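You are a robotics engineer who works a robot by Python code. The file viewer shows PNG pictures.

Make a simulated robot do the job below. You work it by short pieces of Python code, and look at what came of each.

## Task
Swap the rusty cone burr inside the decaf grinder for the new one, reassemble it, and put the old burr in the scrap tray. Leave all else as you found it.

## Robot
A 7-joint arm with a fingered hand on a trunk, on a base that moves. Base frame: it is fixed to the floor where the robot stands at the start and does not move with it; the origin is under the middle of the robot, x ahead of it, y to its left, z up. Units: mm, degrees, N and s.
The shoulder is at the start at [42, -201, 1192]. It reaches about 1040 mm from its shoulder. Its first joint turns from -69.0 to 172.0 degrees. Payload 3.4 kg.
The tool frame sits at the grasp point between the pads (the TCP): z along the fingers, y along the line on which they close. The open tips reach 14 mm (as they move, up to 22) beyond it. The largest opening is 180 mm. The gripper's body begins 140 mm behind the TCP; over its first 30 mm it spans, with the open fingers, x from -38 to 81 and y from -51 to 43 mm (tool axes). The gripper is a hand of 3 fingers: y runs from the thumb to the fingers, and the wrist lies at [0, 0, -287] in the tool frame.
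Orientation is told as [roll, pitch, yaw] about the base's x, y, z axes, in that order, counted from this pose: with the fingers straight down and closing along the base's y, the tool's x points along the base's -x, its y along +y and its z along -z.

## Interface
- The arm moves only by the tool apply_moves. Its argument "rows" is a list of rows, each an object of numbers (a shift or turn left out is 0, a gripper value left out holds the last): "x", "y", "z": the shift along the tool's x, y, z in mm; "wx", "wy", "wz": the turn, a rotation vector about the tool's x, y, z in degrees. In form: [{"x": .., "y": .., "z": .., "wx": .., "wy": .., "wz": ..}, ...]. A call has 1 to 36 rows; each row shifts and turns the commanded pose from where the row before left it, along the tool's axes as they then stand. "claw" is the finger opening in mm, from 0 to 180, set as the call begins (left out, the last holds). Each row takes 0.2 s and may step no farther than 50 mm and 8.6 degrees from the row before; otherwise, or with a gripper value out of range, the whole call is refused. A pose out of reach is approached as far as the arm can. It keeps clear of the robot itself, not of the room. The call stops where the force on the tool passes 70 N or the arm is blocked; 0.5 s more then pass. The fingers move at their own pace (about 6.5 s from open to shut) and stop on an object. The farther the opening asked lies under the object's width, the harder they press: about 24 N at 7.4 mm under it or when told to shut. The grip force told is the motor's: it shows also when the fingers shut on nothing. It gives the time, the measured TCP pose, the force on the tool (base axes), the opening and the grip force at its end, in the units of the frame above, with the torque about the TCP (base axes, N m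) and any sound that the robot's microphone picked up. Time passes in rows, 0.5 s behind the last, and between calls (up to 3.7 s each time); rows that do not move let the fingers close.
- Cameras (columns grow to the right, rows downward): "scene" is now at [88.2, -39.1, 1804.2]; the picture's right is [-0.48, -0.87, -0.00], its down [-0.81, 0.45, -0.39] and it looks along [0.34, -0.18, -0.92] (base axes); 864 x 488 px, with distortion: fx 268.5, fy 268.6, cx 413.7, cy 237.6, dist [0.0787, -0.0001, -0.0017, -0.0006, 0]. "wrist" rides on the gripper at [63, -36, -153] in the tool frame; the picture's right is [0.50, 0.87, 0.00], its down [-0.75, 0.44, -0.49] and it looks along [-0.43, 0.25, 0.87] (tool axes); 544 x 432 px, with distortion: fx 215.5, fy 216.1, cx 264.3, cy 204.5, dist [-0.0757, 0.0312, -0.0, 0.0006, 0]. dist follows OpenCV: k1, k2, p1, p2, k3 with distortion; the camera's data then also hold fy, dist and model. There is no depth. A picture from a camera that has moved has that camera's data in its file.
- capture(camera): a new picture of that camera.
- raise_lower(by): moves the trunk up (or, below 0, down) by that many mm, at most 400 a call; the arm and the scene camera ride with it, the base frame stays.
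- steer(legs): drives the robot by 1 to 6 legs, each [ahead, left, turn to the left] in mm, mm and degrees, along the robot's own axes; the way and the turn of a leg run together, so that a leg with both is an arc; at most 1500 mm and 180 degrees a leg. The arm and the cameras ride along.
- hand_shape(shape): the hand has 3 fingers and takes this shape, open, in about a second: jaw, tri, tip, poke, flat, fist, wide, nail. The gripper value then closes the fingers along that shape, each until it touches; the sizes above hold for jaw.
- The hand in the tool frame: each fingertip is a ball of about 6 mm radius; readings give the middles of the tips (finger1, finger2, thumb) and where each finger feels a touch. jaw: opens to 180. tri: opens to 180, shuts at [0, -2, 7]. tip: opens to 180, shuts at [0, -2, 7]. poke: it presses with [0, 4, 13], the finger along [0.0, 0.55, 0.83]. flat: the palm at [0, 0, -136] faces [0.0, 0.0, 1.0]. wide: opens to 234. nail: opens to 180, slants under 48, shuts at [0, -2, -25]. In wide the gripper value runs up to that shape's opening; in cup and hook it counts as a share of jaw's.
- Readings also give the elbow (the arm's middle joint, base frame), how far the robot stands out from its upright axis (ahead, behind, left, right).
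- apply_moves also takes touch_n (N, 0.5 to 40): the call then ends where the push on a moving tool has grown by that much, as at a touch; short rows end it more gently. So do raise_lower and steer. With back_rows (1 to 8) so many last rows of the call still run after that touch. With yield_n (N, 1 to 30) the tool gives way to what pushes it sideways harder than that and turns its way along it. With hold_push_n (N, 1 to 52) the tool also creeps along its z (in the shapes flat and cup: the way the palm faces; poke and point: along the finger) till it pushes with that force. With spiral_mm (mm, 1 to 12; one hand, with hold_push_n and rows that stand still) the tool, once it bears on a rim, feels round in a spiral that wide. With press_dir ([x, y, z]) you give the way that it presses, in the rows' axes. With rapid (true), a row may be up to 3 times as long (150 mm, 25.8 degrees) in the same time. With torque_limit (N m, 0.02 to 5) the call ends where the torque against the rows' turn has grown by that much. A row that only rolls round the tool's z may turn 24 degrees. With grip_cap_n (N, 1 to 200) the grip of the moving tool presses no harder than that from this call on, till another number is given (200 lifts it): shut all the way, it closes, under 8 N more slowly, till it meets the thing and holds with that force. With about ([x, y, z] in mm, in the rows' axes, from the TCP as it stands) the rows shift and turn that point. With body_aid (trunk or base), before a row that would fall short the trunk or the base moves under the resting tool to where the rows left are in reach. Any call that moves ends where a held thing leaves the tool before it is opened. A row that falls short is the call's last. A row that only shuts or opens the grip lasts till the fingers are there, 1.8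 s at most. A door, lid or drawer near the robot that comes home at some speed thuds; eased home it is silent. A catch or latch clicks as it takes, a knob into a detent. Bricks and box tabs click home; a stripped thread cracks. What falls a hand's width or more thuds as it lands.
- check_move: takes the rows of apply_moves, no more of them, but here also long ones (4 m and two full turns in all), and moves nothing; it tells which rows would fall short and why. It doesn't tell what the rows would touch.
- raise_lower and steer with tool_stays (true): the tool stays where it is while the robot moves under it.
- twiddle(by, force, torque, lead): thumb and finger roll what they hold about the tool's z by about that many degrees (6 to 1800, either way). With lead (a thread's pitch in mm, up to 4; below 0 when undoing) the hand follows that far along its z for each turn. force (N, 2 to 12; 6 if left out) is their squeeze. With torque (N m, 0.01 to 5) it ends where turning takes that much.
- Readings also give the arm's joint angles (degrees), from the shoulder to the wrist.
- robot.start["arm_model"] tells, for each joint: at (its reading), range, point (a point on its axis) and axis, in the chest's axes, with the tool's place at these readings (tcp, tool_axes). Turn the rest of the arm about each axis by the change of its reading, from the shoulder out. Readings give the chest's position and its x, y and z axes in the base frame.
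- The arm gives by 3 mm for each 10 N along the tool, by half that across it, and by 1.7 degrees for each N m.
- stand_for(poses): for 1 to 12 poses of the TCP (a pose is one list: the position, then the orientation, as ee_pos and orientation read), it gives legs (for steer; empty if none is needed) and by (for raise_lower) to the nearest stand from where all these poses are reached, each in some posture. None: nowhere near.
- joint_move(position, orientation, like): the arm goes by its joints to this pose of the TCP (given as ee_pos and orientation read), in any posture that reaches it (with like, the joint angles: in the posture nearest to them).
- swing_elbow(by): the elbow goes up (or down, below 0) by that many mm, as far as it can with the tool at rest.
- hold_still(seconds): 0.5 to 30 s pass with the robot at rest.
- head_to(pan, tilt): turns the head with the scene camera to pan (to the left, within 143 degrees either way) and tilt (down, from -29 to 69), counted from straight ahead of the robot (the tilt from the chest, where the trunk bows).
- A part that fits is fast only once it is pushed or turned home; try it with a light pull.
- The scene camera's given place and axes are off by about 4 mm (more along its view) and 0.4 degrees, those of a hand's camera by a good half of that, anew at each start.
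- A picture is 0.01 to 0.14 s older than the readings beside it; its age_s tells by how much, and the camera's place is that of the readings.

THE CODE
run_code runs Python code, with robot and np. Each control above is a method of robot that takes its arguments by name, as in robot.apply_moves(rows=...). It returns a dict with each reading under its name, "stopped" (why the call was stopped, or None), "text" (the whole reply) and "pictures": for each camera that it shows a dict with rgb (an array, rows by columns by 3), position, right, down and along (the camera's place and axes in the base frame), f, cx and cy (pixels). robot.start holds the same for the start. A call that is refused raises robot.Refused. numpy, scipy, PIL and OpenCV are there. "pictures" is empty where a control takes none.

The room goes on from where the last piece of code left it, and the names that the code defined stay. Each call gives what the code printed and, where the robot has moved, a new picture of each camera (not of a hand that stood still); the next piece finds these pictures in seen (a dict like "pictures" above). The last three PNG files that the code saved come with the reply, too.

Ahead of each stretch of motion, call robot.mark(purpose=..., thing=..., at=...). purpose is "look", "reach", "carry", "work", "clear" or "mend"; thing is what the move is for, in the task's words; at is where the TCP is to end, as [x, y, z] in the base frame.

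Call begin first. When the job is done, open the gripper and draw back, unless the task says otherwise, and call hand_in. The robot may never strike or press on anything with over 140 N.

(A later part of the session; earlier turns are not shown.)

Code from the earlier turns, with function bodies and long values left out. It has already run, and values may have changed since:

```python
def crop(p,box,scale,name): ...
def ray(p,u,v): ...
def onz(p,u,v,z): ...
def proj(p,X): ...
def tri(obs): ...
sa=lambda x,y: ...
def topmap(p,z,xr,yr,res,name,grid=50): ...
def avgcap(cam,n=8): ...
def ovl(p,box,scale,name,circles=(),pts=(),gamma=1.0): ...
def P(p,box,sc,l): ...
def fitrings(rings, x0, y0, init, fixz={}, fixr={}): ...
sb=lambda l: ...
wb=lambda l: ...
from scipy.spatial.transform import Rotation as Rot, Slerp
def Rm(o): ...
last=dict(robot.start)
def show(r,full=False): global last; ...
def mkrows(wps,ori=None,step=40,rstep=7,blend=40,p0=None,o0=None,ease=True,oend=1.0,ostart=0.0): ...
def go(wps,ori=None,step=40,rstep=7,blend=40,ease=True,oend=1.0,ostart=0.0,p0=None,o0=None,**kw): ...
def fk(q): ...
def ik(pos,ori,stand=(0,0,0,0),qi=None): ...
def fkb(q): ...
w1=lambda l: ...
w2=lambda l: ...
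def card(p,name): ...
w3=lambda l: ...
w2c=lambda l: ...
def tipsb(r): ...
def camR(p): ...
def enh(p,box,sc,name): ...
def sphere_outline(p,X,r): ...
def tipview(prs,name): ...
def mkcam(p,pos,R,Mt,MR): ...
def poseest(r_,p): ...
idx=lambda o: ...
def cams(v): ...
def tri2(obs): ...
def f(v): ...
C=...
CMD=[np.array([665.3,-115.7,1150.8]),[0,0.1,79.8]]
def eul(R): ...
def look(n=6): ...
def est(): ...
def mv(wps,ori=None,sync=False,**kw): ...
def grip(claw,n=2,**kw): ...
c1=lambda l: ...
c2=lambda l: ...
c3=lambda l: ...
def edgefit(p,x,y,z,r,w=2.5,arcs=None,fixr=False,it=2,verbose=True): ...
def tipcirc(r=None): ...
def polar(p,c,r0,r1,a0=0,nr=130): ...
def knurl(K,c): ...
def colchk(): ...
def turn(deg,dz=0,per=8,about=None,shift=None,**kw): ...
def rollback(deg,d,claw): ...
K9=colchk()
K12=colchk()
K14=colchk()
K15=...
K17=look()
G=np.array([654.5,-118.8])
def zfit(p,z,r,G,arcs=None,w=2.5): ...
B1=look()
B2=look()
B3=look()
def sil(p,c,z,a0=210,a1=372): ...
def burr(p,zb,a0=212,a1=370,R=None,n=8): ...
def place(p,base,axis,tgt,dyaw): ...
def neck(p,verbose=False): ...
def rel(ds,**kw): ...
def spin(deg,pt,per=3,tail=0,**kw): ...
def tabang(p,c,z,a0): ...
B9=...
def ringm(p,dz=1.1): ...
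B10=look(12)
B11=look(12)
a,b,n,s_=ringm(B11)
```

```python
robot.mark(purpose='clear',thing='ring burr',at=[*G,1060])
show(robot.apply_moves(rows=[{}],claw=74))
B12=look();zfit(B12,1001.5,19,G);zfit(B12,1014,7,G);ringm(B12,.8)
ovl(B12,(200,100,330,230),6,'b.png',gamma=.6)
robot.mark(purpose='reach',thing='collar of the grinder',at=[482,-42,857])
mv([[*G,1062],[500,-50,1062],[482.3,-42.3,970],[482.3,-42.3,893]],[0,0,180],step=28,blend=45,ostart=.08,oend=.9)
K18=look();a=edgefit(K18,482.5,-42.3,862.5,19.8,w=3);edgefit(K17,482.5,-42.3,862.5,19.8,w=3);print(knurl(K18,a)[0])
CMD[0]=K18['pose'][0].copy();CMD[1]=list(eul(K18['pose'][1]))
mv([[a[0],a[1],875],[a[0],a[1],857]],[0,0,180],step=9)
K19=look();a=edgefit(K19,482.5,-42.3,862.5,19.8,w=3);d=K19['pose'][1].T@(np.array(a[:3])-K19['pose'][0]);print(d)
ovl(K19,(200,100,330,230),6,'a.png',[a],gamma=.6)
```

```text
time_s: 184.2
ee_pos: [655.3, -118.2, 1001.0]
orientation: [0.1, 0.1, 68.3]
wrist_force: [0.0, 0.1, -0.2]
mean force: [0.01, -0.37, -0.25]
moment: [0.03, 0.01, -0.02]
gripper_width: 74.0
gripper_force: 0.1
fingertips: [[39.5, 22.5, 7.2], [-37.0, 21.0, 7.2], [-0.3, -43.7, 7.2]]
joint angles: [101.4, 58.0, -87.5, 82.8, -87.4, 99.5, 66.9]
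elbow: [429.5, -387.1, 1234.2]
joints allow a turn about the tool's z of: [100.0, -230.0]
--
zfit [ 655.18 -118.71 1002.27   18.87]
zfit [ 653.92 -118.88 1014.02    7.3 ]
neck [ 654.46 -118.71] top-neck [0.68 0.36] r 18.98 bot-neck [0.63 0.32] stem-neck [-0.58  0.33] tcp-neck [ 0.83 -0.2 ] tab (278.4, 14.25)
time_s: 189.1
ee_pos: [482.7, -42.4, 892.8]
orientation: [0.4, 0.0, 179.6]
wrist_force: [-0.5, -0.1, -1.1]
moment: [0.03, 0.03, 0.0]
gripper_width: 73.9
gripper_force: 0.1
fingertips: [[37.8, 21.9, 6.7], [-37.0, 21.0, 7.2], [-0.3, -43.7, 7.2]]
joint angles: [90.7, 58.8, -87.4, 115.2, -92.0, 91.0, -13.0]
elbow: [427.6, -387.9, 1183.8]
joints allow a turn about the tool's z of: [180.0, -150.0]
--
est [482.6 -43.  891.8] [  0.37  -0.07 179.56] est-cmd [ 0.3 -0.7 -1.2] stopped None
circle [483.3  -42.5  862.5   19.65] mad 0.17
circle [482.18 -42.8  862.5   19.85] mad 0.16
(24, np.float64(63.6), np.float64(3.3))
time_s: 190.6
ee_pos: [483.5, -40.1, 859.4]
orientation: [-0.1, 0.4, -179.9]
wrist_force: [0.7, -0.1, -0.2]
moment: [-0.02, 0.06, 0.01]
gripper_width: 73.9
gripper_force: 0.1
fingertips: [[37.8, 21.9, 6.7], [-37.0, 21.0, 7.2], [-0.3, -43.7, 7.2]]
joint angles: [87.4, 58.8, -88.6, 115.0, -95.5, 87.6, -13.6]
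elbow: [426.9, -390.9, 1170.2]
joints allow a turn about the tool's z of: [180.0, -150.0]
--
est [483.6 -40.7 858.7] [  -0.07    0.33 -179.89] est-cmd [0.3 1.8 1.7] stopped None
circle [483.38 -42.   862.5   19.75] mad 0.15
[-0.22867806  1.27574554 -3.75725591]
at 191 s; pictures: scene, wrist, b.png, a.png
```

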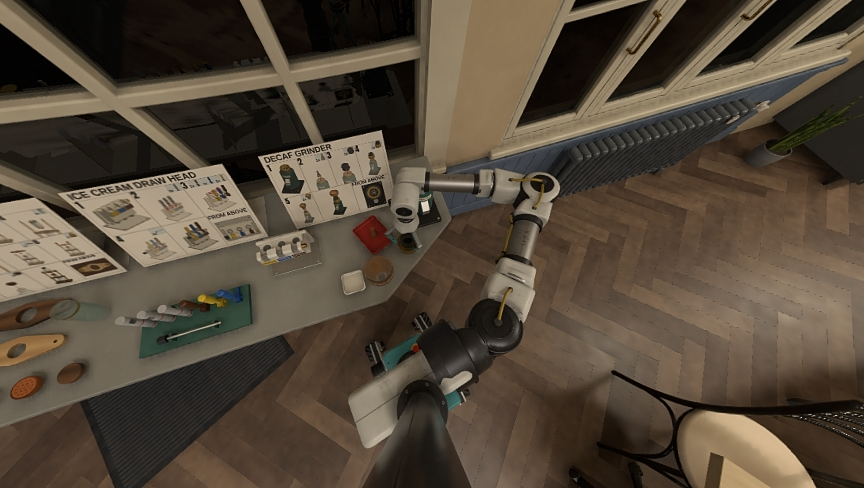

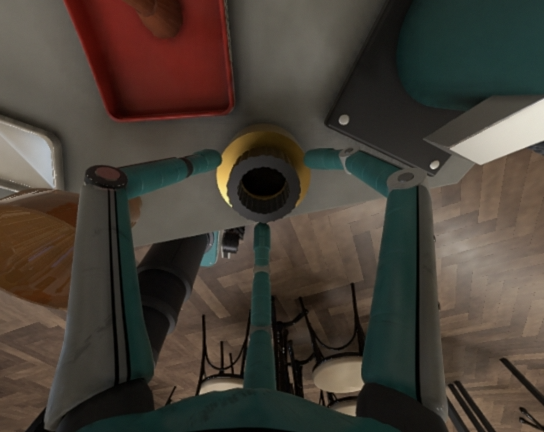

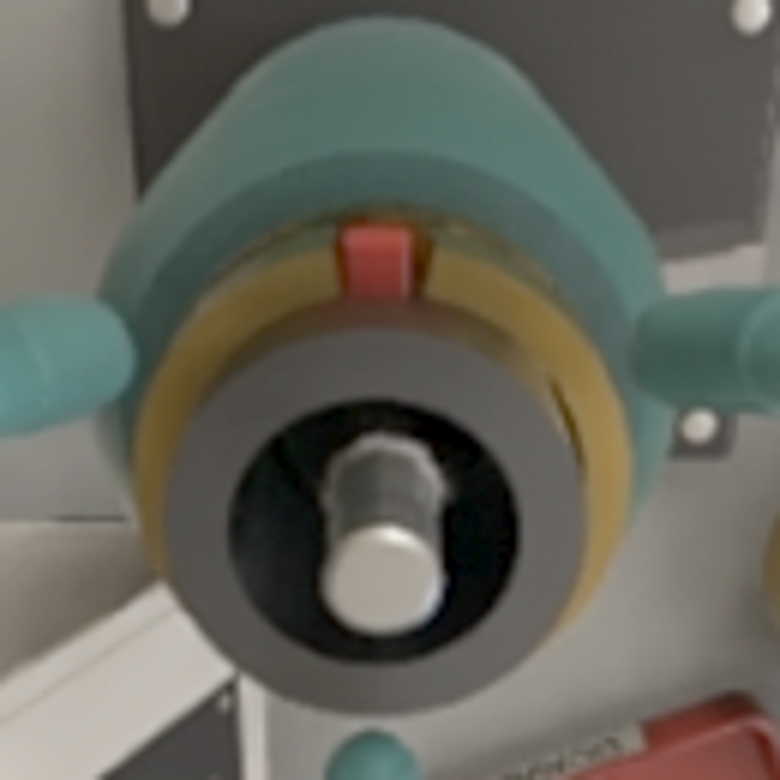

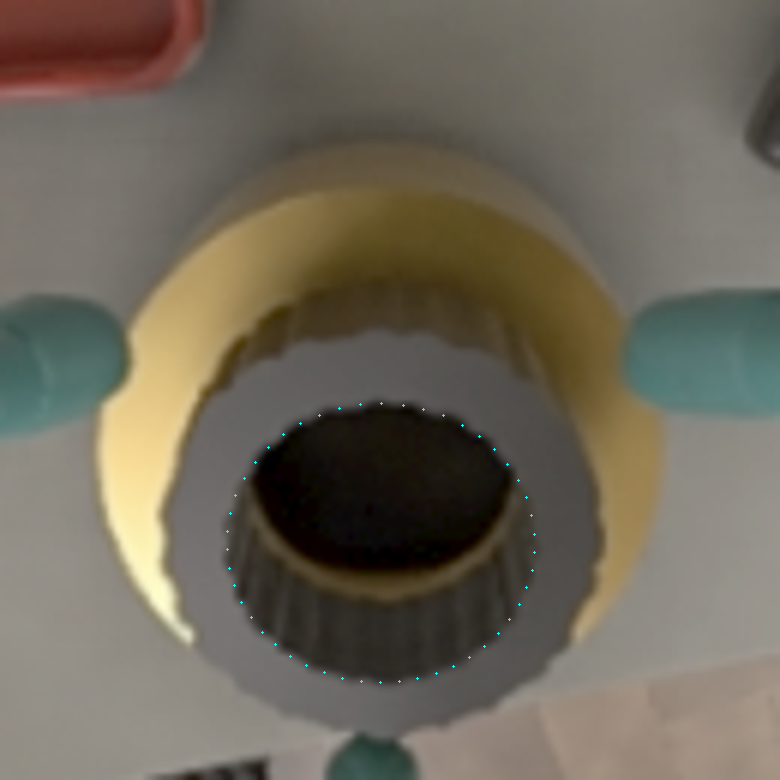

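```python
show(robot.apply_moves(rows=[dict(x=float(d[0]),y=float(d[1]),z=1.3),{},{}],claw=45,grip_cap_n=14));print(tipcirc())
K20=look();a=edgefit(K20,482.5,-42.3,862.5,19.8,w=3);print(K20['pose'][1].T@(np.array(a[:3])-K20['pose'][0]),knurl(K20,a)[0])
CMD[0]=K20['pose'][0].copy();CMD[1]=list(eul(K20['pose'][1]));RK=K20['pose'][1].copy()
robot.mark(purpose='carry',thing='collar of the grinder',at=[*G,1033])
oo=list(eul(Rot.from_euler('z',108,degrees=True).as_matrix()@RK))
wp=[[*CMD[0][:2],990],[530,-63,1094],[*G,1094],[*G,1070]]
t=robot.check_move(rows=mkrows(wp,oo,p0=CMD[0],o0=CMD[1],step=24,blend=45,ostart=.1,oend=.92))['text'];print(t)
if len(last.get('touch',[]))==3 and t.startswith('every'):
    mv(wp,oo,step=24,blend=45,ostart=.1,oend=.92)
    K21=look(12);S13=avgcap('scene')
    ovl(K21,(190,80,340,240),7,'a.png',gamma=.6)
    ovl(S13,(385,110,475,235),8,'c.png',gamma=.7)
```

```text
time_s: 191.5
ee_pos: [483.7, -42.6, 856.9]
orientation: [-0.1, 0.3, -179.9]
wrist_force: [1.0, 1.0, 0.1]
mean force: [-0.13, 0.33, -0.03]
moment: [-0.04, 0.01, 0.01]
gripper_width: 53.2
gripper_force: 13.7
fingertips: [[28.2, 17.2, 6.9], [-27.5, 17.0, 6.6], [-0.3, -31.0, 6.6]]
touch: [[25.8, 14.3, 7.2], [-24.0, 14.5, 7.0], [-0.1, -27.8, 5.9]]
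joint angles: [87.1, 59.1, -88.7, 115.2, -95.7, 87.3, -13.7]
elbow: [426.0, -392.7, 1166.1]
joints allow a turn about the tool's z of: [180.0, -150.0]
--
(array([0.4, 1.1]), 32.1)
circle [482.48 -44.09 862.5   19.84] mad 0.16
[ 0.07568492  1.02406252 -6.01616372] (24, np.float64(75.7), np.float64(3.3))
every row is in reach
fingertips at the last pose, as now bent (base frame): [[663.0, -86.0, 1064.0], [679.0, -138.0, 1063.0], [626.0, -128.0, 1065.0]]
time_s: 196.3
ee_pos: [655.7, -116.4, 1071.5]
orientation: [0.0, 0.2, -71.9]
wrist_force: [0.2, -0.8, -1.9]
moment: [-0.01, -0.01, 0.02]
gripper_width: 53.5
gripper_force: 14.0
fingertips: [[28.0, 15.5, 6.0], [-27.1, 14.5, 7.1], [-0.3, -31.0, 6.6]]
touch: [[25.3, 15.1, 6.3], [-23.9, 12.5, 6.6], [0.5, -28.3, 6.6]]
joint angles: [108.0, 55.8, -85.4, 79.0, -85.2, 107.1, -153.8]
elbow: [431.9, -375.5, 1255.4]
joints allow a turn about the tool's z of: [330.0, -10.0]
--
est [ 655.7 -117.6 1070.4] [ -0.02   0.27 -71.87] est-cmd [1.2 1.2 0.4] stopped None
at 196 s; pictures: scene, wrist, a.png, c.png
```

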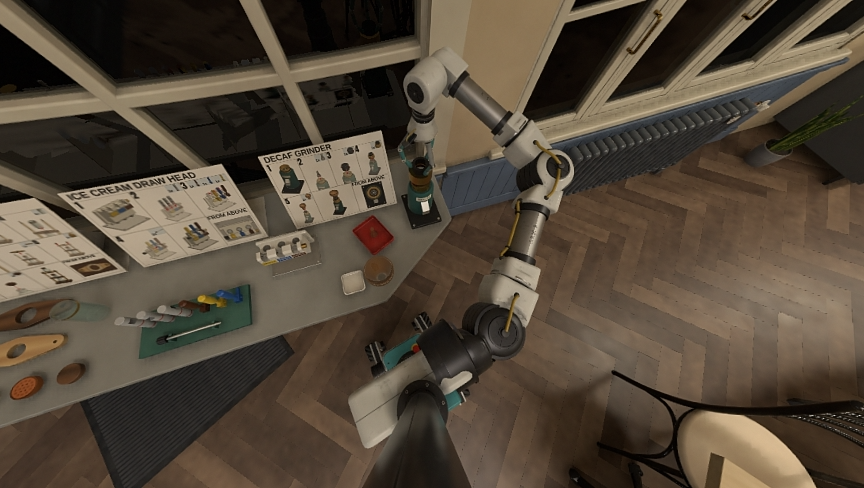

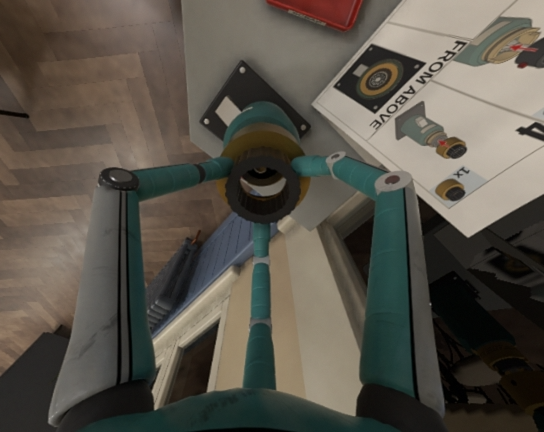

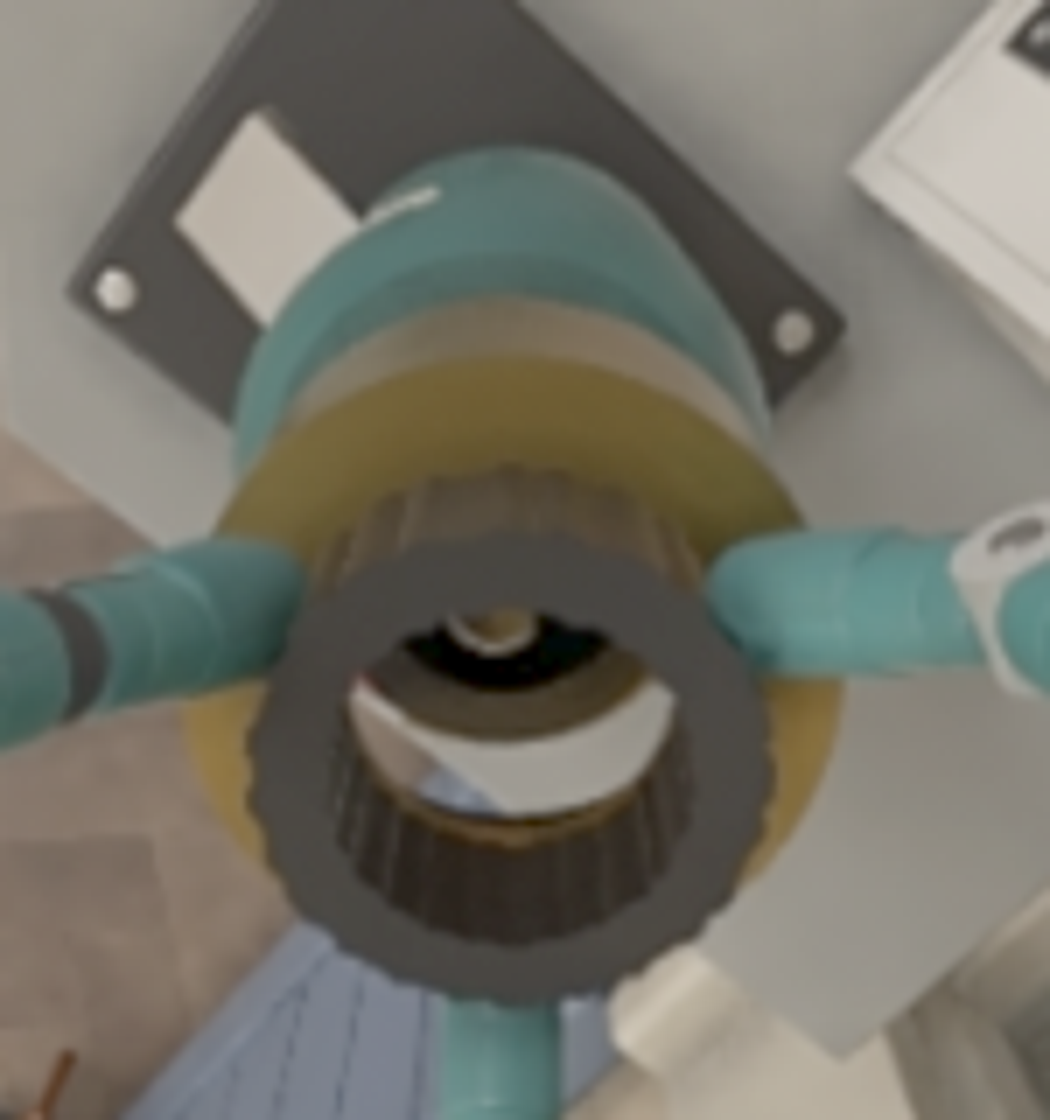

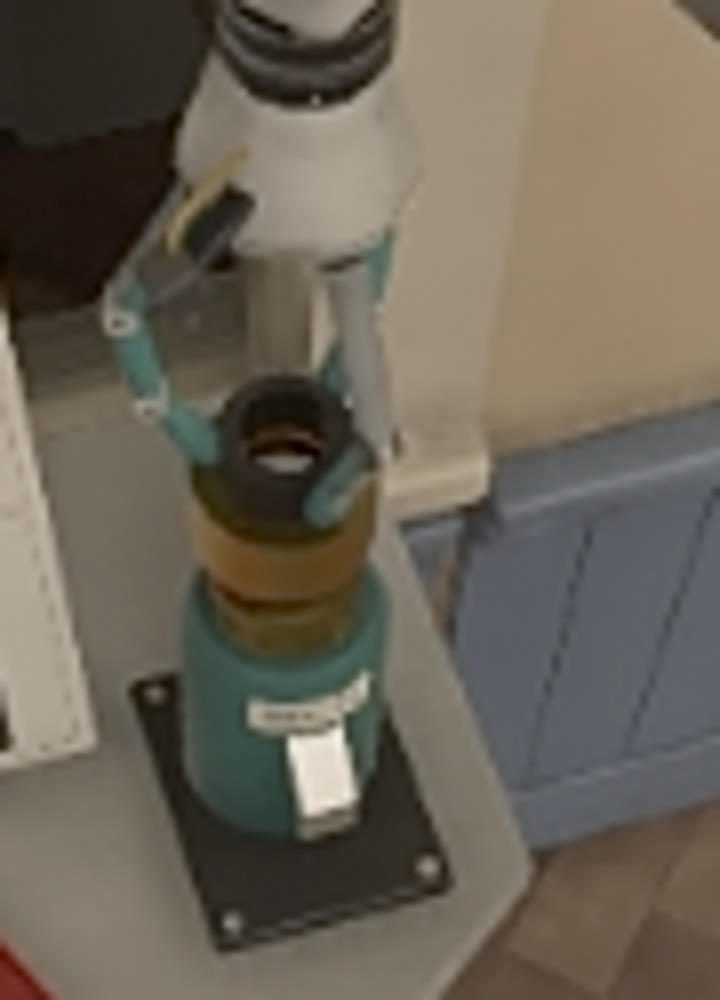

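```python
SCR=np.array([[575.1,-183.9,814.5],[559.6,-79.8,814.5],[714.2,-164.2,814.5],[698.9,-60.1,814.5]])
def screws(p,ids):
    out=[]
    for i in ids:
        u,v=proj(p,SCR[i])[0].round().astype(int);g=p['rgb'][v-5:v+6,u-5:u+6].astype(float).mean(2)
        yy,xx=np.mgrid[-5:6,-5:6];m=xx**2+yy**2<=25;lo,hi=g[m].min(),g[m].max();w=np.clip((g-lo)/(hi-lo)-.25,0,.3)*m
        out.append(onz(p,u+(w*xx).sum()/w.sum(),v+(w*yy).sum()/w.sum(),814.5)[:2]-SCR[i,:2])
    return np.mean(out,0)
def colm(p,dz=6,ids=(1,3)):
    pos=p['pose'][0];zt=pos[2]+dz;y=eul(p['pose'][1])[2]+210
    a=edgefit(p,*pos[:2],zt,19.8,w=3,verbose=False)
    sh=edgefit(p,a[0],a[1],zt-26,41,arcs=[(y-50,y+50),(y+85,y+105),(y-105,y-85)],w=1.5,verbose=False)
    b=edgefit(p,a[0],a[1],zt-64,41,arcs=[(y-45,y+45)],fixr=True,w=1.3,verbose=False)
    bd=edgefit(p,*G,950,50,arcs=[(y-70,y-45),(y+45,y+70)],fixr=True,w=2.5,verbose=False)
    r=lambda v:(np.array(v[:2])-G).round(2)
    print('z',pos[2].round(1),'top',r(a),'shoulder',r(sh),round(sh[3],2),'bot',r(b),'body',r(bd),'screws',screws(p,ids).round(2),'tcp',r(pos),'knurl',knurl(p,a)[0][2]);return a,sh,b,bd
for K in (K9,K12,K14,K15): colm(K,5.5)
cc=colm(K21)
ovl(K21,(190,80,340,240),7,'a.png',cc,gamma=.6)
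```

```text
z 1029.2 top [-0.35 -0.05] shoulder [ 0.08 -0.36] 40.86 bot [ 0.02 -0.26] body [ 0.22 -0.4 ] screws [0.13 0.23] tcp [-0.18  0.66] knurl 11.3
z 1030.8 top [ 0.39 -0.43] shoulder [ 0.84 -0.86] 40.85 bot [ 0.92 -0.76] body [ 1.1 -0.8] screws [ 1.02 -0.03] tcp [ 1.01 -0.22] knurl 1.7
z 1035.6 top [0.72 0.1 ] shoulder [ 0.78 -0.35] 40.91 bot [ 0.24 -0.42] body [-0.08 -0.95] screws [-0.25 -0.39] tcp [ 0.48 -0.52] knurl 2.2
z 1091.7 top [ 0.89 -0.39] shoulder [ 1.2  -0.96] 41.04 bot [ 0.58 -0.71] body [ 0.24 -1.37] screws [-0.07 -0.79] tcp [ 0.75 -0.73] knurl 1.2
z 1070.4 top [1.92 1.29] shoulder [2.04 0.95] 41.13 bot [1.41 1.39] body [ 0.88 -1.1 ] screws [ 1.34 -0.56] tcp [1.16 1.16] knurl 5.4
at 196 s; pictures: a.png
```

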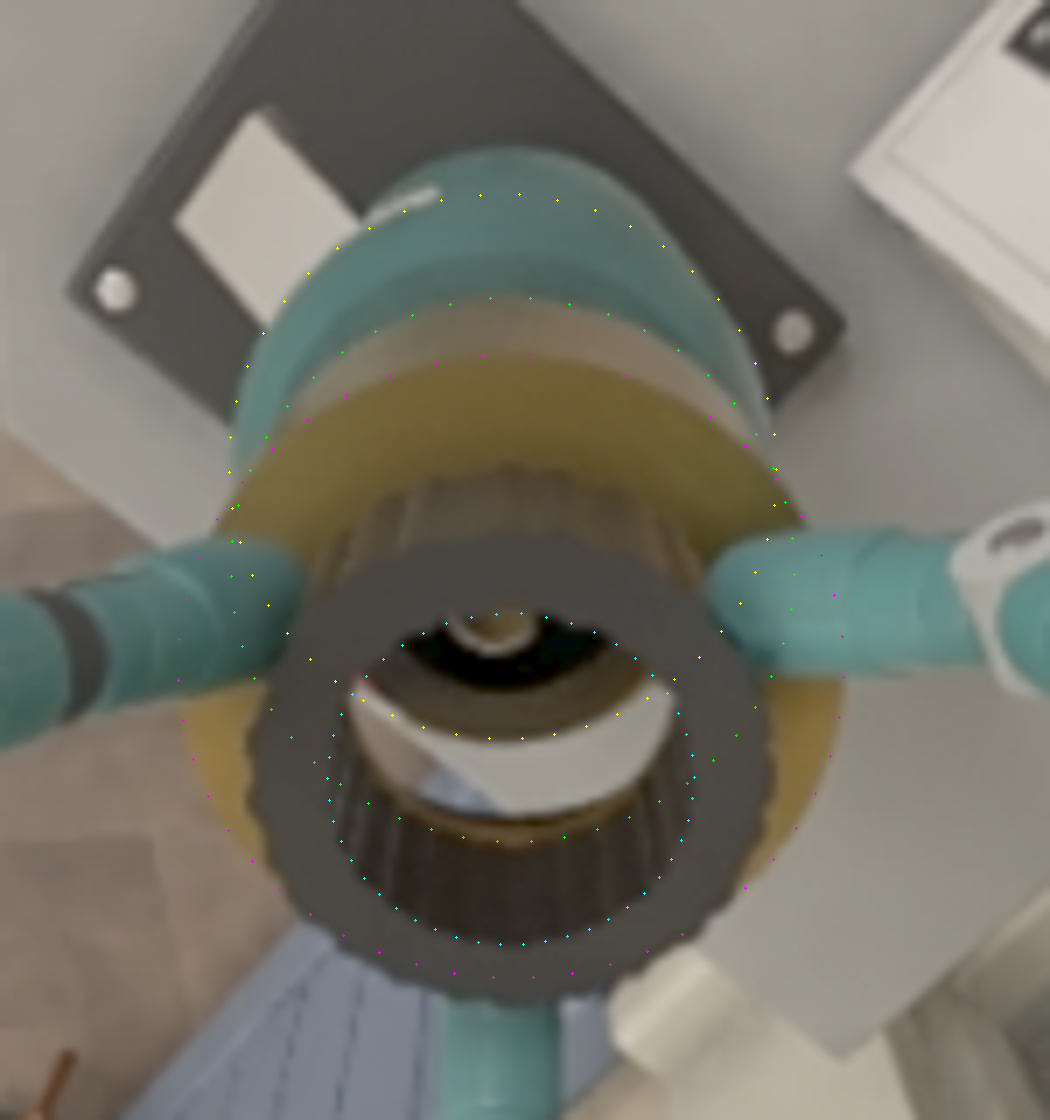

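```python
def colerr(cc):
    a,sh,b,bd=cc;et=np.array(a[:2])-bd[:2]-[-0.65,.35];eb=np.array(b[:2])-bd[:2]-[-.2,.1];print('err top',et.round(2),'bot',eb.round(2));return et,eb
et,eb=colerr(cc);b=cc[2]
pp,oo=place(K21,b[:3],[*(0.8*(et-eb)),64],[*(np.array(b[:2])-eb),993],0);print(pp,oo)
mv([pp+[0,0,8],pp],oo,step=5)
K22=look(12);cc=colm(K22);et,eb=colerr(cc)
ovl(K22,(190,80,340,240),7,'a.png',cc,gamma=.6)
```

```text
err top [1.69 2.03] bot [0.72 2.38]
[ 654.23792916 -119.77203945 1050.99328144] [np.float64(0.5567525798829953), np.float64(-0.18502982252239517), np.float64(-71.87239340112042)]
time_s: 197.9
ee_pos: [652.6, -119.6, 1051.9]
orientation: [0.3, 0.1, -71.9]
wrist_force: [0.3, -0.1, -1.5]
moment: [0.04, -0.02, 0.01]
gripper_width: 53.5
gripper_force: 14.0
fingertips: [[28.0, 15.5, 6.0], [-27.1, 14.5, 7.1], [-0.3, -31.0, 6.6]]
touch: [[23.9, 14.4, 5.7], [-24.0, 12.9, 7.1], [0.6, -27.7, 5.4]]
joint angles: [106.3, 57.1, -85.6, 81.2, -85.9, 105.1, -153.2]
elbow: [428.9, -383.0, 1245.4]
joints allow a turn about the tool's z of: [320.0, -10.0]
--
est [ 652.8 -120.3 1050.8] [  0.28   0.15 -71.83] est-cmd [-1.5 -0.6 -0.2] stopped None
z 1050.8 top [-1.21 -1.38] shoulder [-0.89 -1.6 ] 41.07 bot [-1.1  -1.31] body [-0.5  -1.14] screws [-0.29 -0.5 ] tcp [-1.74 -1.54] knurl 6.4
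err top [-0.06 -0.59] bot [-0.4  -0.27]
at 198 s; pictures: scene, wrist, a.png
```

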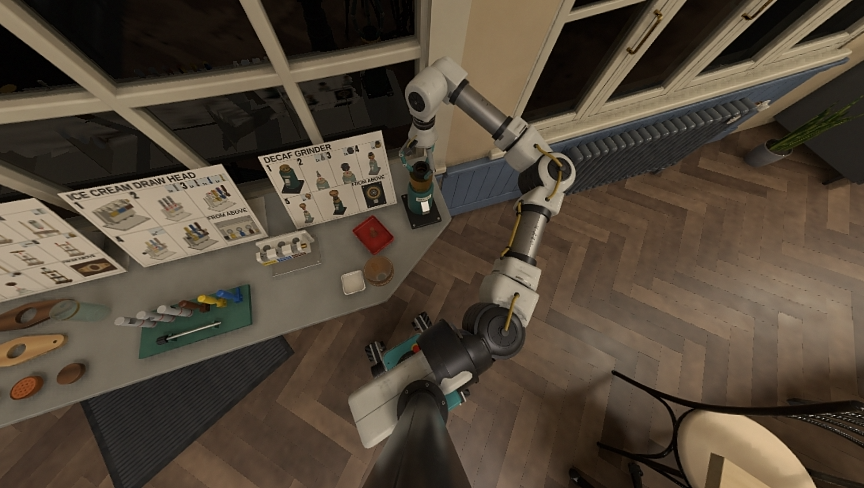

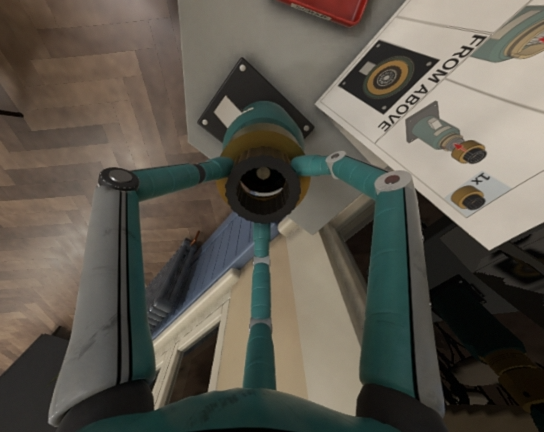

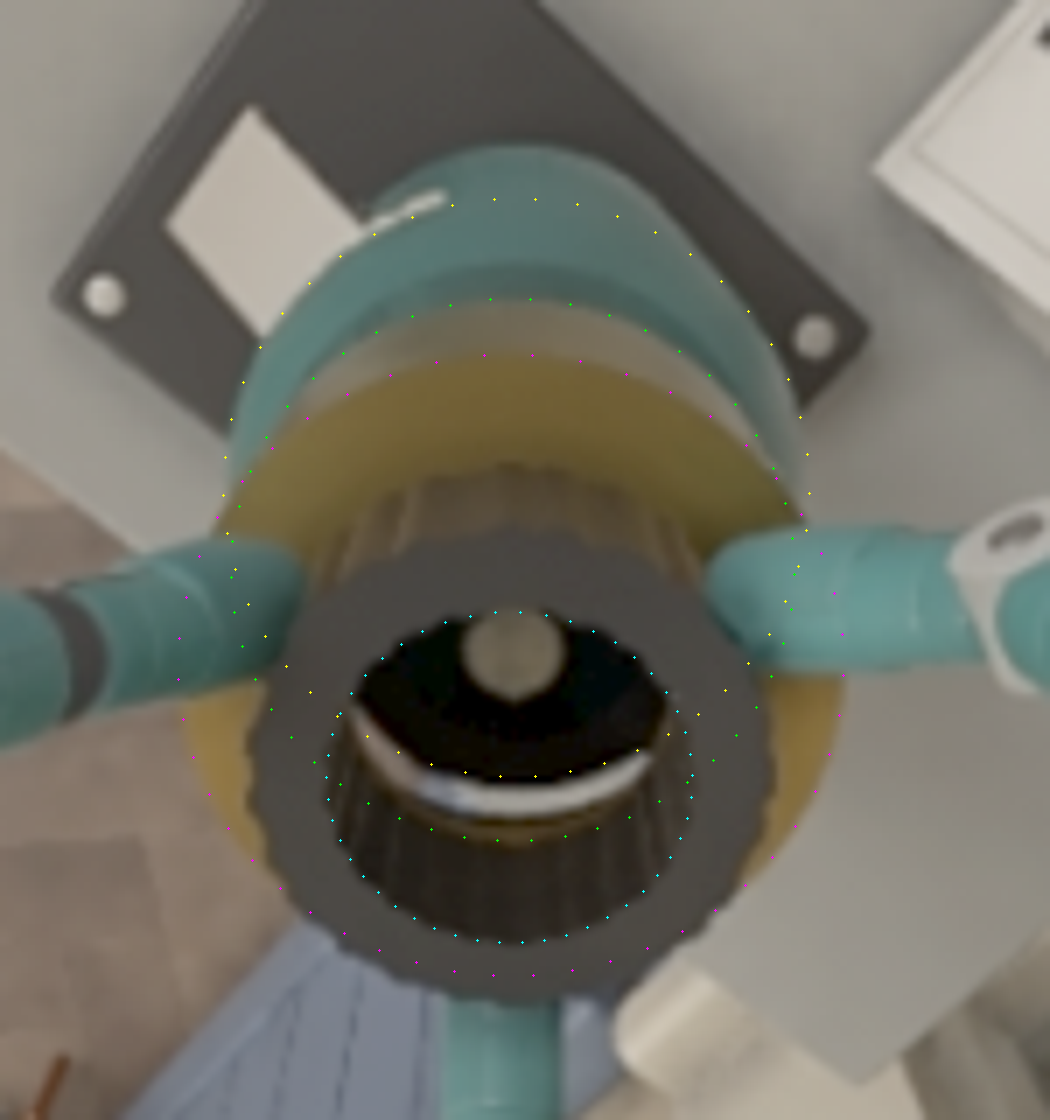

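```python
CMD[1]=[0.3,0.1,-71.85]
rel([[0.4,0.35,-1]]+[[0,0,-2]]*13,touch_n=4)
K23=look(12);cc=colm(K23);et,eb=colerr(cc)
print(K23['pose'][1].T@(np.array(cc[0][:3])-K23['pose'][0]))
```

```text
time_s: 201.0
ee_pos: [654.6, -118.9, 1031.7]
orientation: [0.2, 0.2, -71.9]
wrist_force: [1.8, 0.3, -0.8]
moment: [-0.01, 0.07, 0.01]
gripper_width: 53.3
gripper_force: 13.5
fingertips: [[28.1, 15.2, 6.6], [-26.3, 15.5, 6.0], [0.4, -32.4, 6.5]]
touch: [[24.8, 13.3, 5.5], [-23.9, 13.2, 6.1], [-0.5, -28.4, 7.0]]
joint angles: [104.4, 57.6, -85.8, 82.0, -86.5, 103.3, -153.1]
elbow: [429.8, -386.3, 1235.1]
joints allow a turn about the tool's z of: [320.0, -10.0]
stopped in row 13: the force on the tool changed by as much as was asked; the commanded pose now lies on the row's line, as far along as the tool got
--
est [ 655.3 -119.6 1030.5] [  0.18   0.16 -71.81]
z 1030.5 top [ 0.84 -0.59] shoulder [ 1.21 -1.01] 41.18 bot [ 0.78 -0.65] body [ 0.96 -0.8 ] screws [ 0.84 -0.15] tcp [ 0.83 -0.77] knurl 6.8
err top [ 0.54 -0.14] bot [0.02 0.04]
[ 0.18352664  0.0859107  -5.99926915]
at 201 s; pictures: scene, wrist
```

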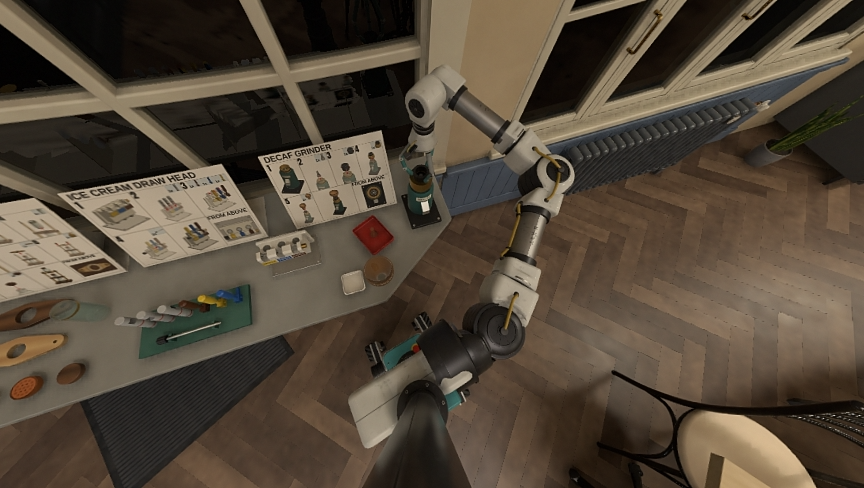

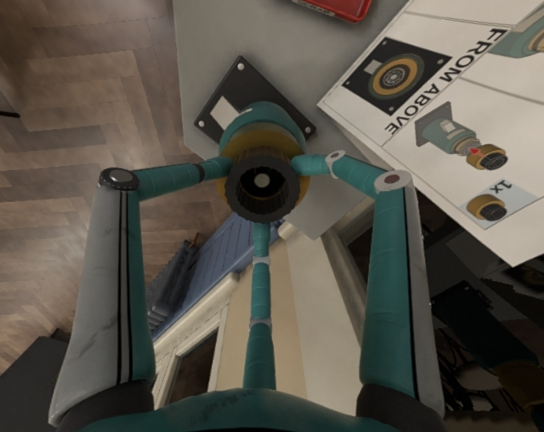

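```python
robot.mark(purpose='work',thing='collar of the grinder (screw on)',at=[*G,1025])
TOT=0
turn(-120,0,per=8,torque_limit=0.35,hold_push_n=5)
if not last['stopped']:
    turn(-185,0,per=12,torque_limit=0.35,hold_push_n=4)
K24=colchk()
ovl(K24,(190,80,340,240),6,'a.png',gamma=.6)
```

```text
time_s: 204.7
ee_pos: [652.9, -118.9, 1030.3]
orientation: [-0.3, 0.3, 168.5]
wrist_force: [-4.1, -1.1, 2.2]
moment: [0.03, 0.02, -0.01]
gripper_width: 54.0
gripper_force: 14.1
fingertips: [[27.4, 15.8, 5.8], [-28.3, 14.1, 5.6], [0.4, -32.4, 6.5]]
touch: [[24.4, 13.5, 6.3], [-24.8, 13.3, 5.4], [0.2, -28.5, 7.7]]
joint angles: [102.6, 57.6, -83.4, 82.2, -87.7, 103.9, -33.1]
elbow: [431.3, -382.5, 1233.4]
joints allow a turn about the tool's z of: [200.0, -130.0]
--
est [ 653.2 -119.1 1029.7] [ -0.32   0.28 168.49] (array([ 0. , -0.5]), 31.9)
time_s: 208.6
ee_pos: [654.4, -118.2, 1029.7]
orientation: [-0.1, -0.5, -16.3]
wrist_force: [1.5, 0.7, 1.2]
moment: [0.02, 0.07, 0.06]
gripper_width: 54.0
gripper_force: 14.1
fingertips: [[27.6, 14.3, 5.8], [-27.2, 14.9, 6.8], [0.4, -32.4, 6.5]]
touch: [[24.9, 14.1, 5.5], [-24.3, 12.9, 5.8], [0.4, -28.3, 6.8]]
joint angles: [100.1, 57.3, -79.6, 82.3, -89.6, 105.6, 151.8]
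elbow: [430.2, -382.3, 1221.6]
joints allow a turn about the tool's z of: [20.0, -320.0]
--
est [ 654.3 -118.2 1028.9] [ -0.1   -0.55 -16.3 ] (array([ 0. , -0.9]), 31.5)
circle [ 654.92 -117.89 1033.88   28.94] mad 0.32
circle [ 655.3  -117.83 1033.88   20.11] mad 0.22
(24, np.float64(54.3), np.float64(2.1))
tool [-0.5  0.5 -5. ]
at 209 s; pictures: scene, wrist, a.png
```

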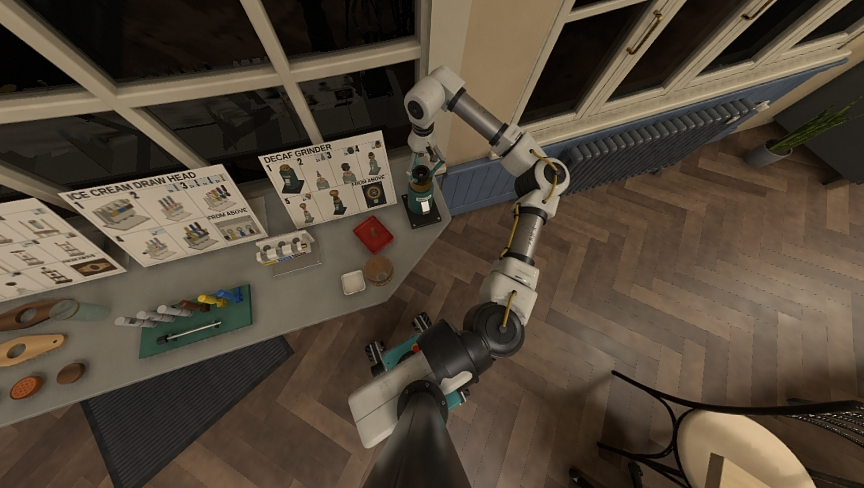

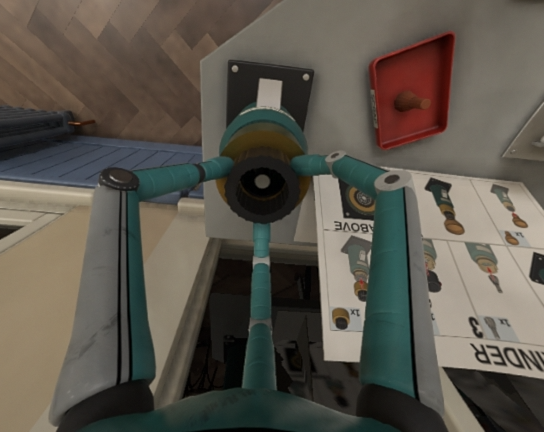

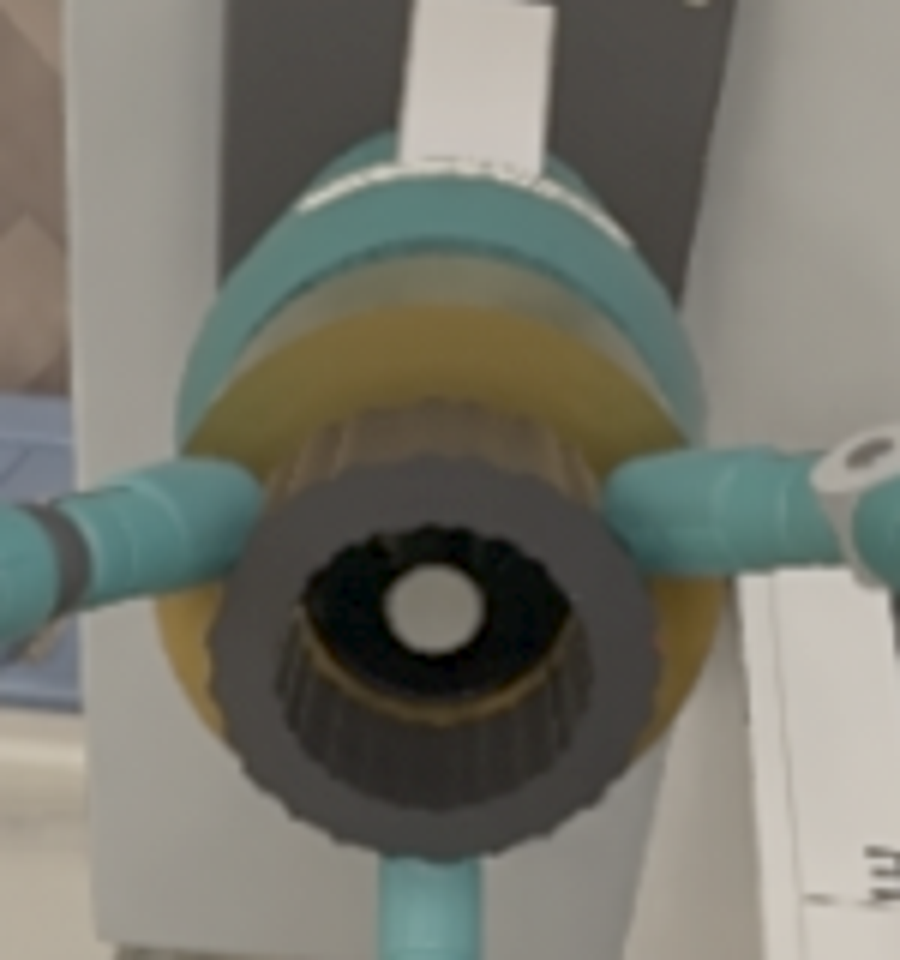

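```python
def rollback(deg,d,claw):
    R=Rm(CMD[1]);sft=R.T@np.array(d,float);sg=np.sign(deg);rem=abs(deg)-8
    tw=np.degrees(R.T@np.cross(R[:,2],[0,0,-1]))*0.7
    n=int(np.ceil(rem/22));w=np.r_[.7,np.ones(n-2),.8,.5];w*=rem/w.sum()
    rows=[{},dict(x=float(sft[0]),y=float(sft[1]),z=float(sft[2]),wx=float(tw[0]),wy=float(tw[1]),wz=float(-sg*8))]+[{'wz':float(-sg*k)} for k in w]
    r=show(robot.apply_moves(rows=rows,claw=claw))
    pos,e=est();print('est',pos.round(1),e.round(2));CMD[0]=pos;CMD[1]=list(e);return r
def regrip(deg,ztop,cap=14,claw=45):
    rollback(deg,[0,0,0.5],68)
    K=look();a=edgefit(K,654.4,-118.8,ztop,19.8);d=K['pose'][1].T@(np.array(a[:3])-K['pose'][0]);print(d,knurl(K,a)[0])
    show(robot.apply_moves(rows=[dict(x=float(d[0]),y=float(d[1]),z=float(np.clip(d[2]+5.5,-3,3))),{},{}],claw=claw,grip_cap_n=cap));print(tipcirc());return K
K25=regrip(304,1035)
turn(-305,0,per=14,torque_limit=0.35,hold_push_n=3)
K26=colchk()
```

```text
time_s: 213.4
ee_pos: [654.3, -119.4, 1028.1]
orientation: [-0.3, 0.0, -72.6]
wrist_force: [-0.3, -0.5, -0.2]
moment: [0.02, 0.02, -0.01]
gripper_width: 67.0
gripper_force: 0.0
fingertips: [[34.0, 19.6, 7.9], [-35.0, 20.0, 6.7], [-0.1, -39.9, 7.3]]
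joint angles: [98.1, 56.9, -77.1, 81.7, -90.3, 106.6, -152.1]
elbow: [430.6, -379.5, 1220.1]
joints allow a turn about the tool's z of: [320.0, -10.0]
--
est [ 653.5 -118.9 1027.7] [ -0.27   0.04 -72.62]
circle [ 654.23 -118.85 1035.     19.87] mad 0.13
[-0.14391954  0.71822189 -7.26161058] (24, np.float64(62.8), np.float64(2.7))
time_s: 214.2
ee_pos: [655.7, -118.9, 1030.3]
orientation: [-0.3, 0.0, -72.7]
wrist_force: [-1.1, -0.6, 0.5]
mean force: [-0.31, 0.14, -0.03]
moment: [-0.01, 0.01, 0.0]
gripper_width: 53.7
gripper_force: 13.7
fingertips: [[27.6, 15.4, 6.3], [-27.2, 15.4, 7.3], [-0.2, -32.3, 5.7]]
touch: [[25.2, 13.6, 7.8], [-23.3, 12.9, 7.0], [-0.2, -27.5, 5.2]]
joint angles: [98.2, 56.8, -77.1, 81.4, -90.3, 106.8, -152.2]
elbow: [434.7, -379.2, 1220.2]
joints allow a turn about the tool's z of: [320.0, -10.0]
--
(array([ 0.2, -0.6]), 31.7)
time_s: 219.4
ee_pos: [655.6, -118.8, 1027.2]
orientation: [0.3, 0.0, -17.7]
wrist_force: [-2.3, -1.8, 2.7]
moment: [-0.01, 0.07, 0.04]
gripper_width: 53.7
gripper_force: 13.7
fingertips: [[27.6, 15.4, 6.3], [-27.2, 14.9, 6.0], [-0.3, -31.4, 5.9]]
touch: [[25.9, 14.7, 7.0], [-22.7, 14.0, 5.5], [0.4, -27.9, 6.9]]
joint angles: [92.5, 56.2, -68.7, 81.8, -94.1, 109.5, 152.4]
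elbow: [434.3, -378.9, 1200.3]
joints allow a turn about the tool's z of: [20.0, -320.0]
--
est [ 655.5 -118.6 1026.8] [  0.3    0.04 -17.65] (array([ 0.3, -0.1]), 31.3)
circle [ 655.77 -118.06 1031.78   28.88] mad 0.28
circle [ 656.16 -117.97 1031.78   20.07] mad 0.22
(24, np.float64(50.2), np.float64(12.6))
tool [-0.1  0.6 -5. ]
at 219 s; pictures: scene, wrist
```

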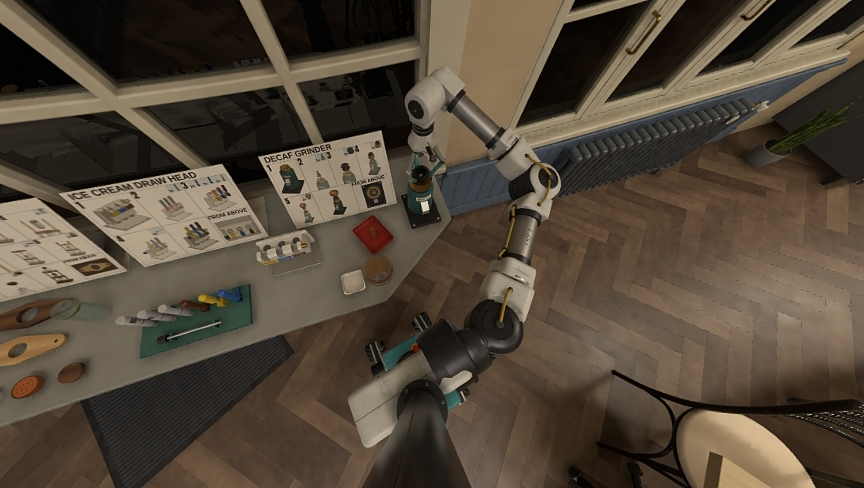

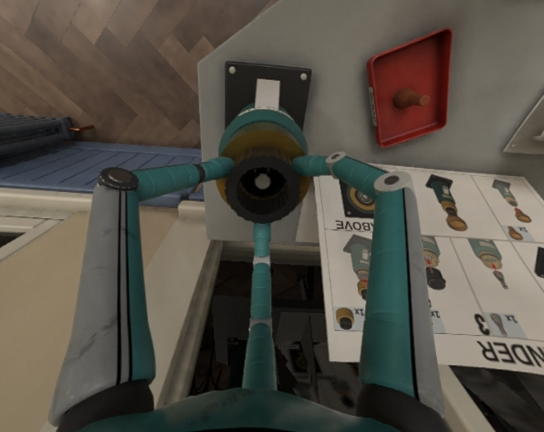

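```python
K27=regrip(305,1033)
turn(-305,0,per=14,torque_limit=0.35,hold_push_n=3)
K28=colchk()
```

```text
time_s: 224.2
ee_pos: [656.6, -118.6, 1026.3]
orientation: [0.0, -0.2, -72.6]
wrist_force: [-0.4, 0.5, 0.1]
moment: [0.05, 0.0, -0.03]
gripper_width: 68.4
gripper_force: 0.1
fingertips: [[34.3, 20.4, 7.6], [-35.6, 21.0, 7.6], [0.3, -41.4, 7.4]]
joint angles: [96.9, 56.8, -75.3, 81.8, -91.3, 107.1, -152.4]
elbow: [434.1, -379.6, 1212.3]
joints allow a turn about the tool's z of: [320.0, -10.0]
--
est [ 656.1 -119.6 1025.5] [ -0.03  -0.16 -72.5 ]
circle [ 655.24 -119.54 1033.     19.93] mad 0.2
[ 0.33268185 -0.79461433 -7.5220994 ] (24, np.float64(76.2), np.float64(12.6))
time_s: 225.0
ee_pos: [654.8, -119.5, 1027.8]
orientation: [0.0, -0.2, -72.7]
wrist_force: [0.1, 0.5, -0.4]
mean force: [0.01, 0.41, 0.09]
moment: [0.02, -0.03, -0.01]
gripper_width: 54.6
gripper_force: 13.7
fingertips: [[28.3, 16.3, 7.0], [-26.6, 14.7, 6.1], [0.3, -31.9, 6.5]]
touch: [[25.0, 13.5, 6.7], [-23.3, 13.9, 6.6], [-0.1, -29.0, 5.6]]
joint angles: [97.0, 56.8, -75.3, 82.0, -91.2, 107.3, -152.1]
elbow: [435.9, -380.0, 1216.0]
joints allow a turn about the tool's z of: [320.0, -10.0]
--
(array([ 1.3, -0.3]), 31.7)
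time_s: 230.2
ee_pos: [654.7, -117.9, 1026.4]
orientation: [0.0, -0.1, -17.5]
wrist_force: [1.2, 1.2, 4.0]
moment: [0.0, -0.02, 0.08]
gripper_width: 54.0
gripper_force: 14.4
fingertips: [[27.6, 17.1, 7.2], [-27.7, 16.0, 5.3], [0.3, -31.9, 6.5]]
touch: [[23.9, 14.2, 6.4], [-23.6, 15.0, 5.8], [-0.1, -27.7, 6.0]]
joint angles: [90.9, 55.9, -66.3, 82.1, -95.3, 110.6, 152.5]
elbow: [439.6, -377.4, 1195.0]
joints allow a turn about the tool's z of: [20.0, -320.0]
--
est [ 654.1 -118.7 1025.5] [ -0.03  -0.07 -17.49] (array([0.3, 0.2]), 32.1)
circle [ 655.25 -118.26 1030.53   29.01] mad 0.27
circle [ 655.59 -118.27 1030.53   20.18] mad 0.22
(24, np.float64(66.4), np.float64(8.3))
tool [-1.   0.8 -5. ]
at 230 s; pictures: scene, wrist
```

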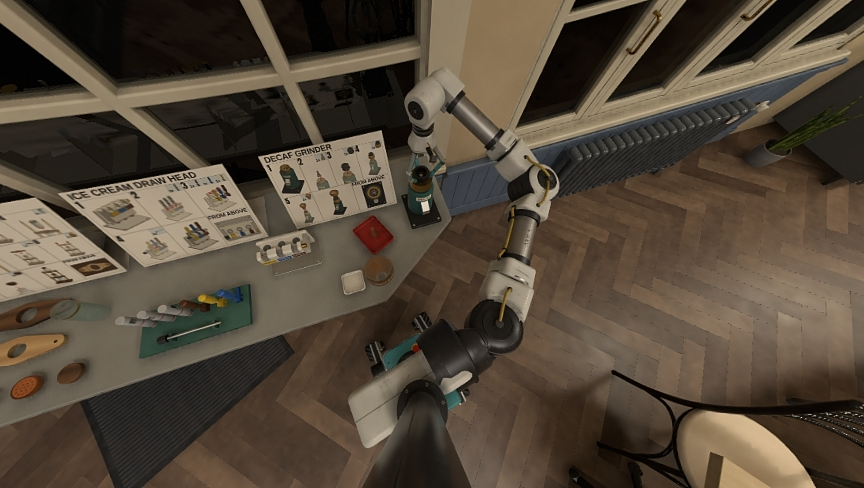

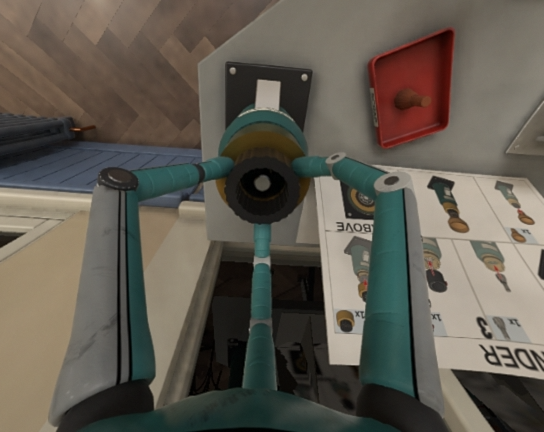

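```python
K29=regrip(290,1031.5)
turn(-125,0,per=12,torque_limit=0.3,hold_push_n=3)
if not last['stopped']:
    turn(-100,0,per=3.5,torque_limit=0.35,hold_push_n=3)
K30=colchk()
ovl(K30,(190,80,340,240),7,'a.png',C[1:],gamma=.6)
```

```text
time_s: 234.8
ee_pos: [655.8, -118.3, 1024.6]
orientation: [-0.1, -0.1, -87.4]
wrist_force: [0.0, 0.2, 0.0]
moment: [0.01, -0.05, -0.03]
gripper_width: 67.7
gripper_force: 0.0
fingertips: [[35.3, 20.7, 6.9], [-34.7, 20.2, 8.0], [-0.9, -39.7, 7.4]]
joint angles: [96.4, 56.9, -75.0, 82.0, -91.5, 107.1, -137.4]
elbow: [434.3, -381.1, 1217.1]
joints allow a turn about the tool's z of: [310.0, -30.0]
--
est [ 655.8 -118.6 1024.1] [ -0.07  -0.06 -87.4 ]
circle [ 655.38 -118.91 1031.5    19.91] mad 0.21
[-0.27423156 -0.40703399 -7.43951702] (24, np.float64(80.7), np.float64(8.6))
time_s: 235.6
ee_pos: [655.7, -119.4, 1026.7]
orientation: [-0.1, -0.1, -87.5]
wrist_force: [-0.1, 0.2, 0.0]
mean force: [-0.1, 0.27, -0.16]
moment: [-0.06, -0.02, 0.02]
gripper_width: 53.4
gripper_force: 13.9
fingertips: [[27.3, 16.4, 7.5], [-27.1, 16.1, 6.6], [0.3, -32.2, 6.3]]
touch: [[24.4, 13.8, 7.5], [-24.1, 13.8, 7.3], [-0.4, -28.7, 6.2]]
joint angles: [96.6, 56.9, -74.9, 82.1, -91.4, 107.3, -137.1]
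elbow: [433.8, -381.0, 1211.4]
joints allow a turn about the tool's z of: [310.0, -30.0]
--
(array([ 0.2, -0.3]), 31.9)
time_s: 238.6
ee_pos: [653.6, -118.3, 1025.8]
orientation: [0.0, -0.2, 147.3]
wrist_force: [0.0, 1.0, 2.2]
moment: [-0.02, 0.01, 0.07]
gripper_width: 53.3
gripper_force: 13.8
fingertips: [[27.3, 16.4, 7.5], [-27.1, 16.1, 6.6], [0.1, -30.3, 6.4]]
touch: [[25.6, 14.1, 7.8], [-23.9, 13.9, 6.5], [0.2, -27.9, 6.5]]
joint angles: [94.2, 56.5, -71.5, 82.0, -92.8, 108.4, -12.2]
elbow: [435.4, -377.9, 1206.3]
joints allow a turn about the tool's z of: [180.0, -150.0]
--
est [ 654.3 -119.  1024.4] [ -0.02  -0.17 147.37] (array([0.2, 0.9]), 31.2)
time_s: 242.2
ee_pos: [653.6, -118.1, 1025.7]
orientation: [0.0, -0.3, 111.7]
wrist_force: [-0.3, 1.3, 1.9]
moment: [-0.04, 0.0, 0.33]
gripper_width: 53.2
gripper_force: 13.9
fingertips: [[28.3, 15.0, 6.9], [-27.1, 16.1, 6.6], [-0.4, -32.4, 6.3]]
touch: [[25.1, 14.2, 7.0], [-24.6, 12.9, 6.5], [-0.3, -27.6, 6.0]]
joint angles: [93.4, 56.5, -70.3, 82.1, -93.2, 108.7, 23.4]
elbow: [435.1, -372.9, 1202.6]
joints allow a turn about the tool's z of: [150.0, -190.0]
stopped in row 12: the torque grew by the amount asked; the commanded pose is now the measured one
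--
est [ 653.7 -118.5 1024.9] [ -0.01  -0.26 111.73] (array([ 0.3, -0.4]), 32.0)
circle [ 652.97 -117.78 1029.89   28.9 ] mad 0.25
circle [ 652.81 -117.78 1029.89   20.02] mad 0.16
(24, np.float64(70.3), np.float64(14.5))
tool [-0.9  0.4 -5. ]
at 242 s; pictures: scene, wrist, a.png
```

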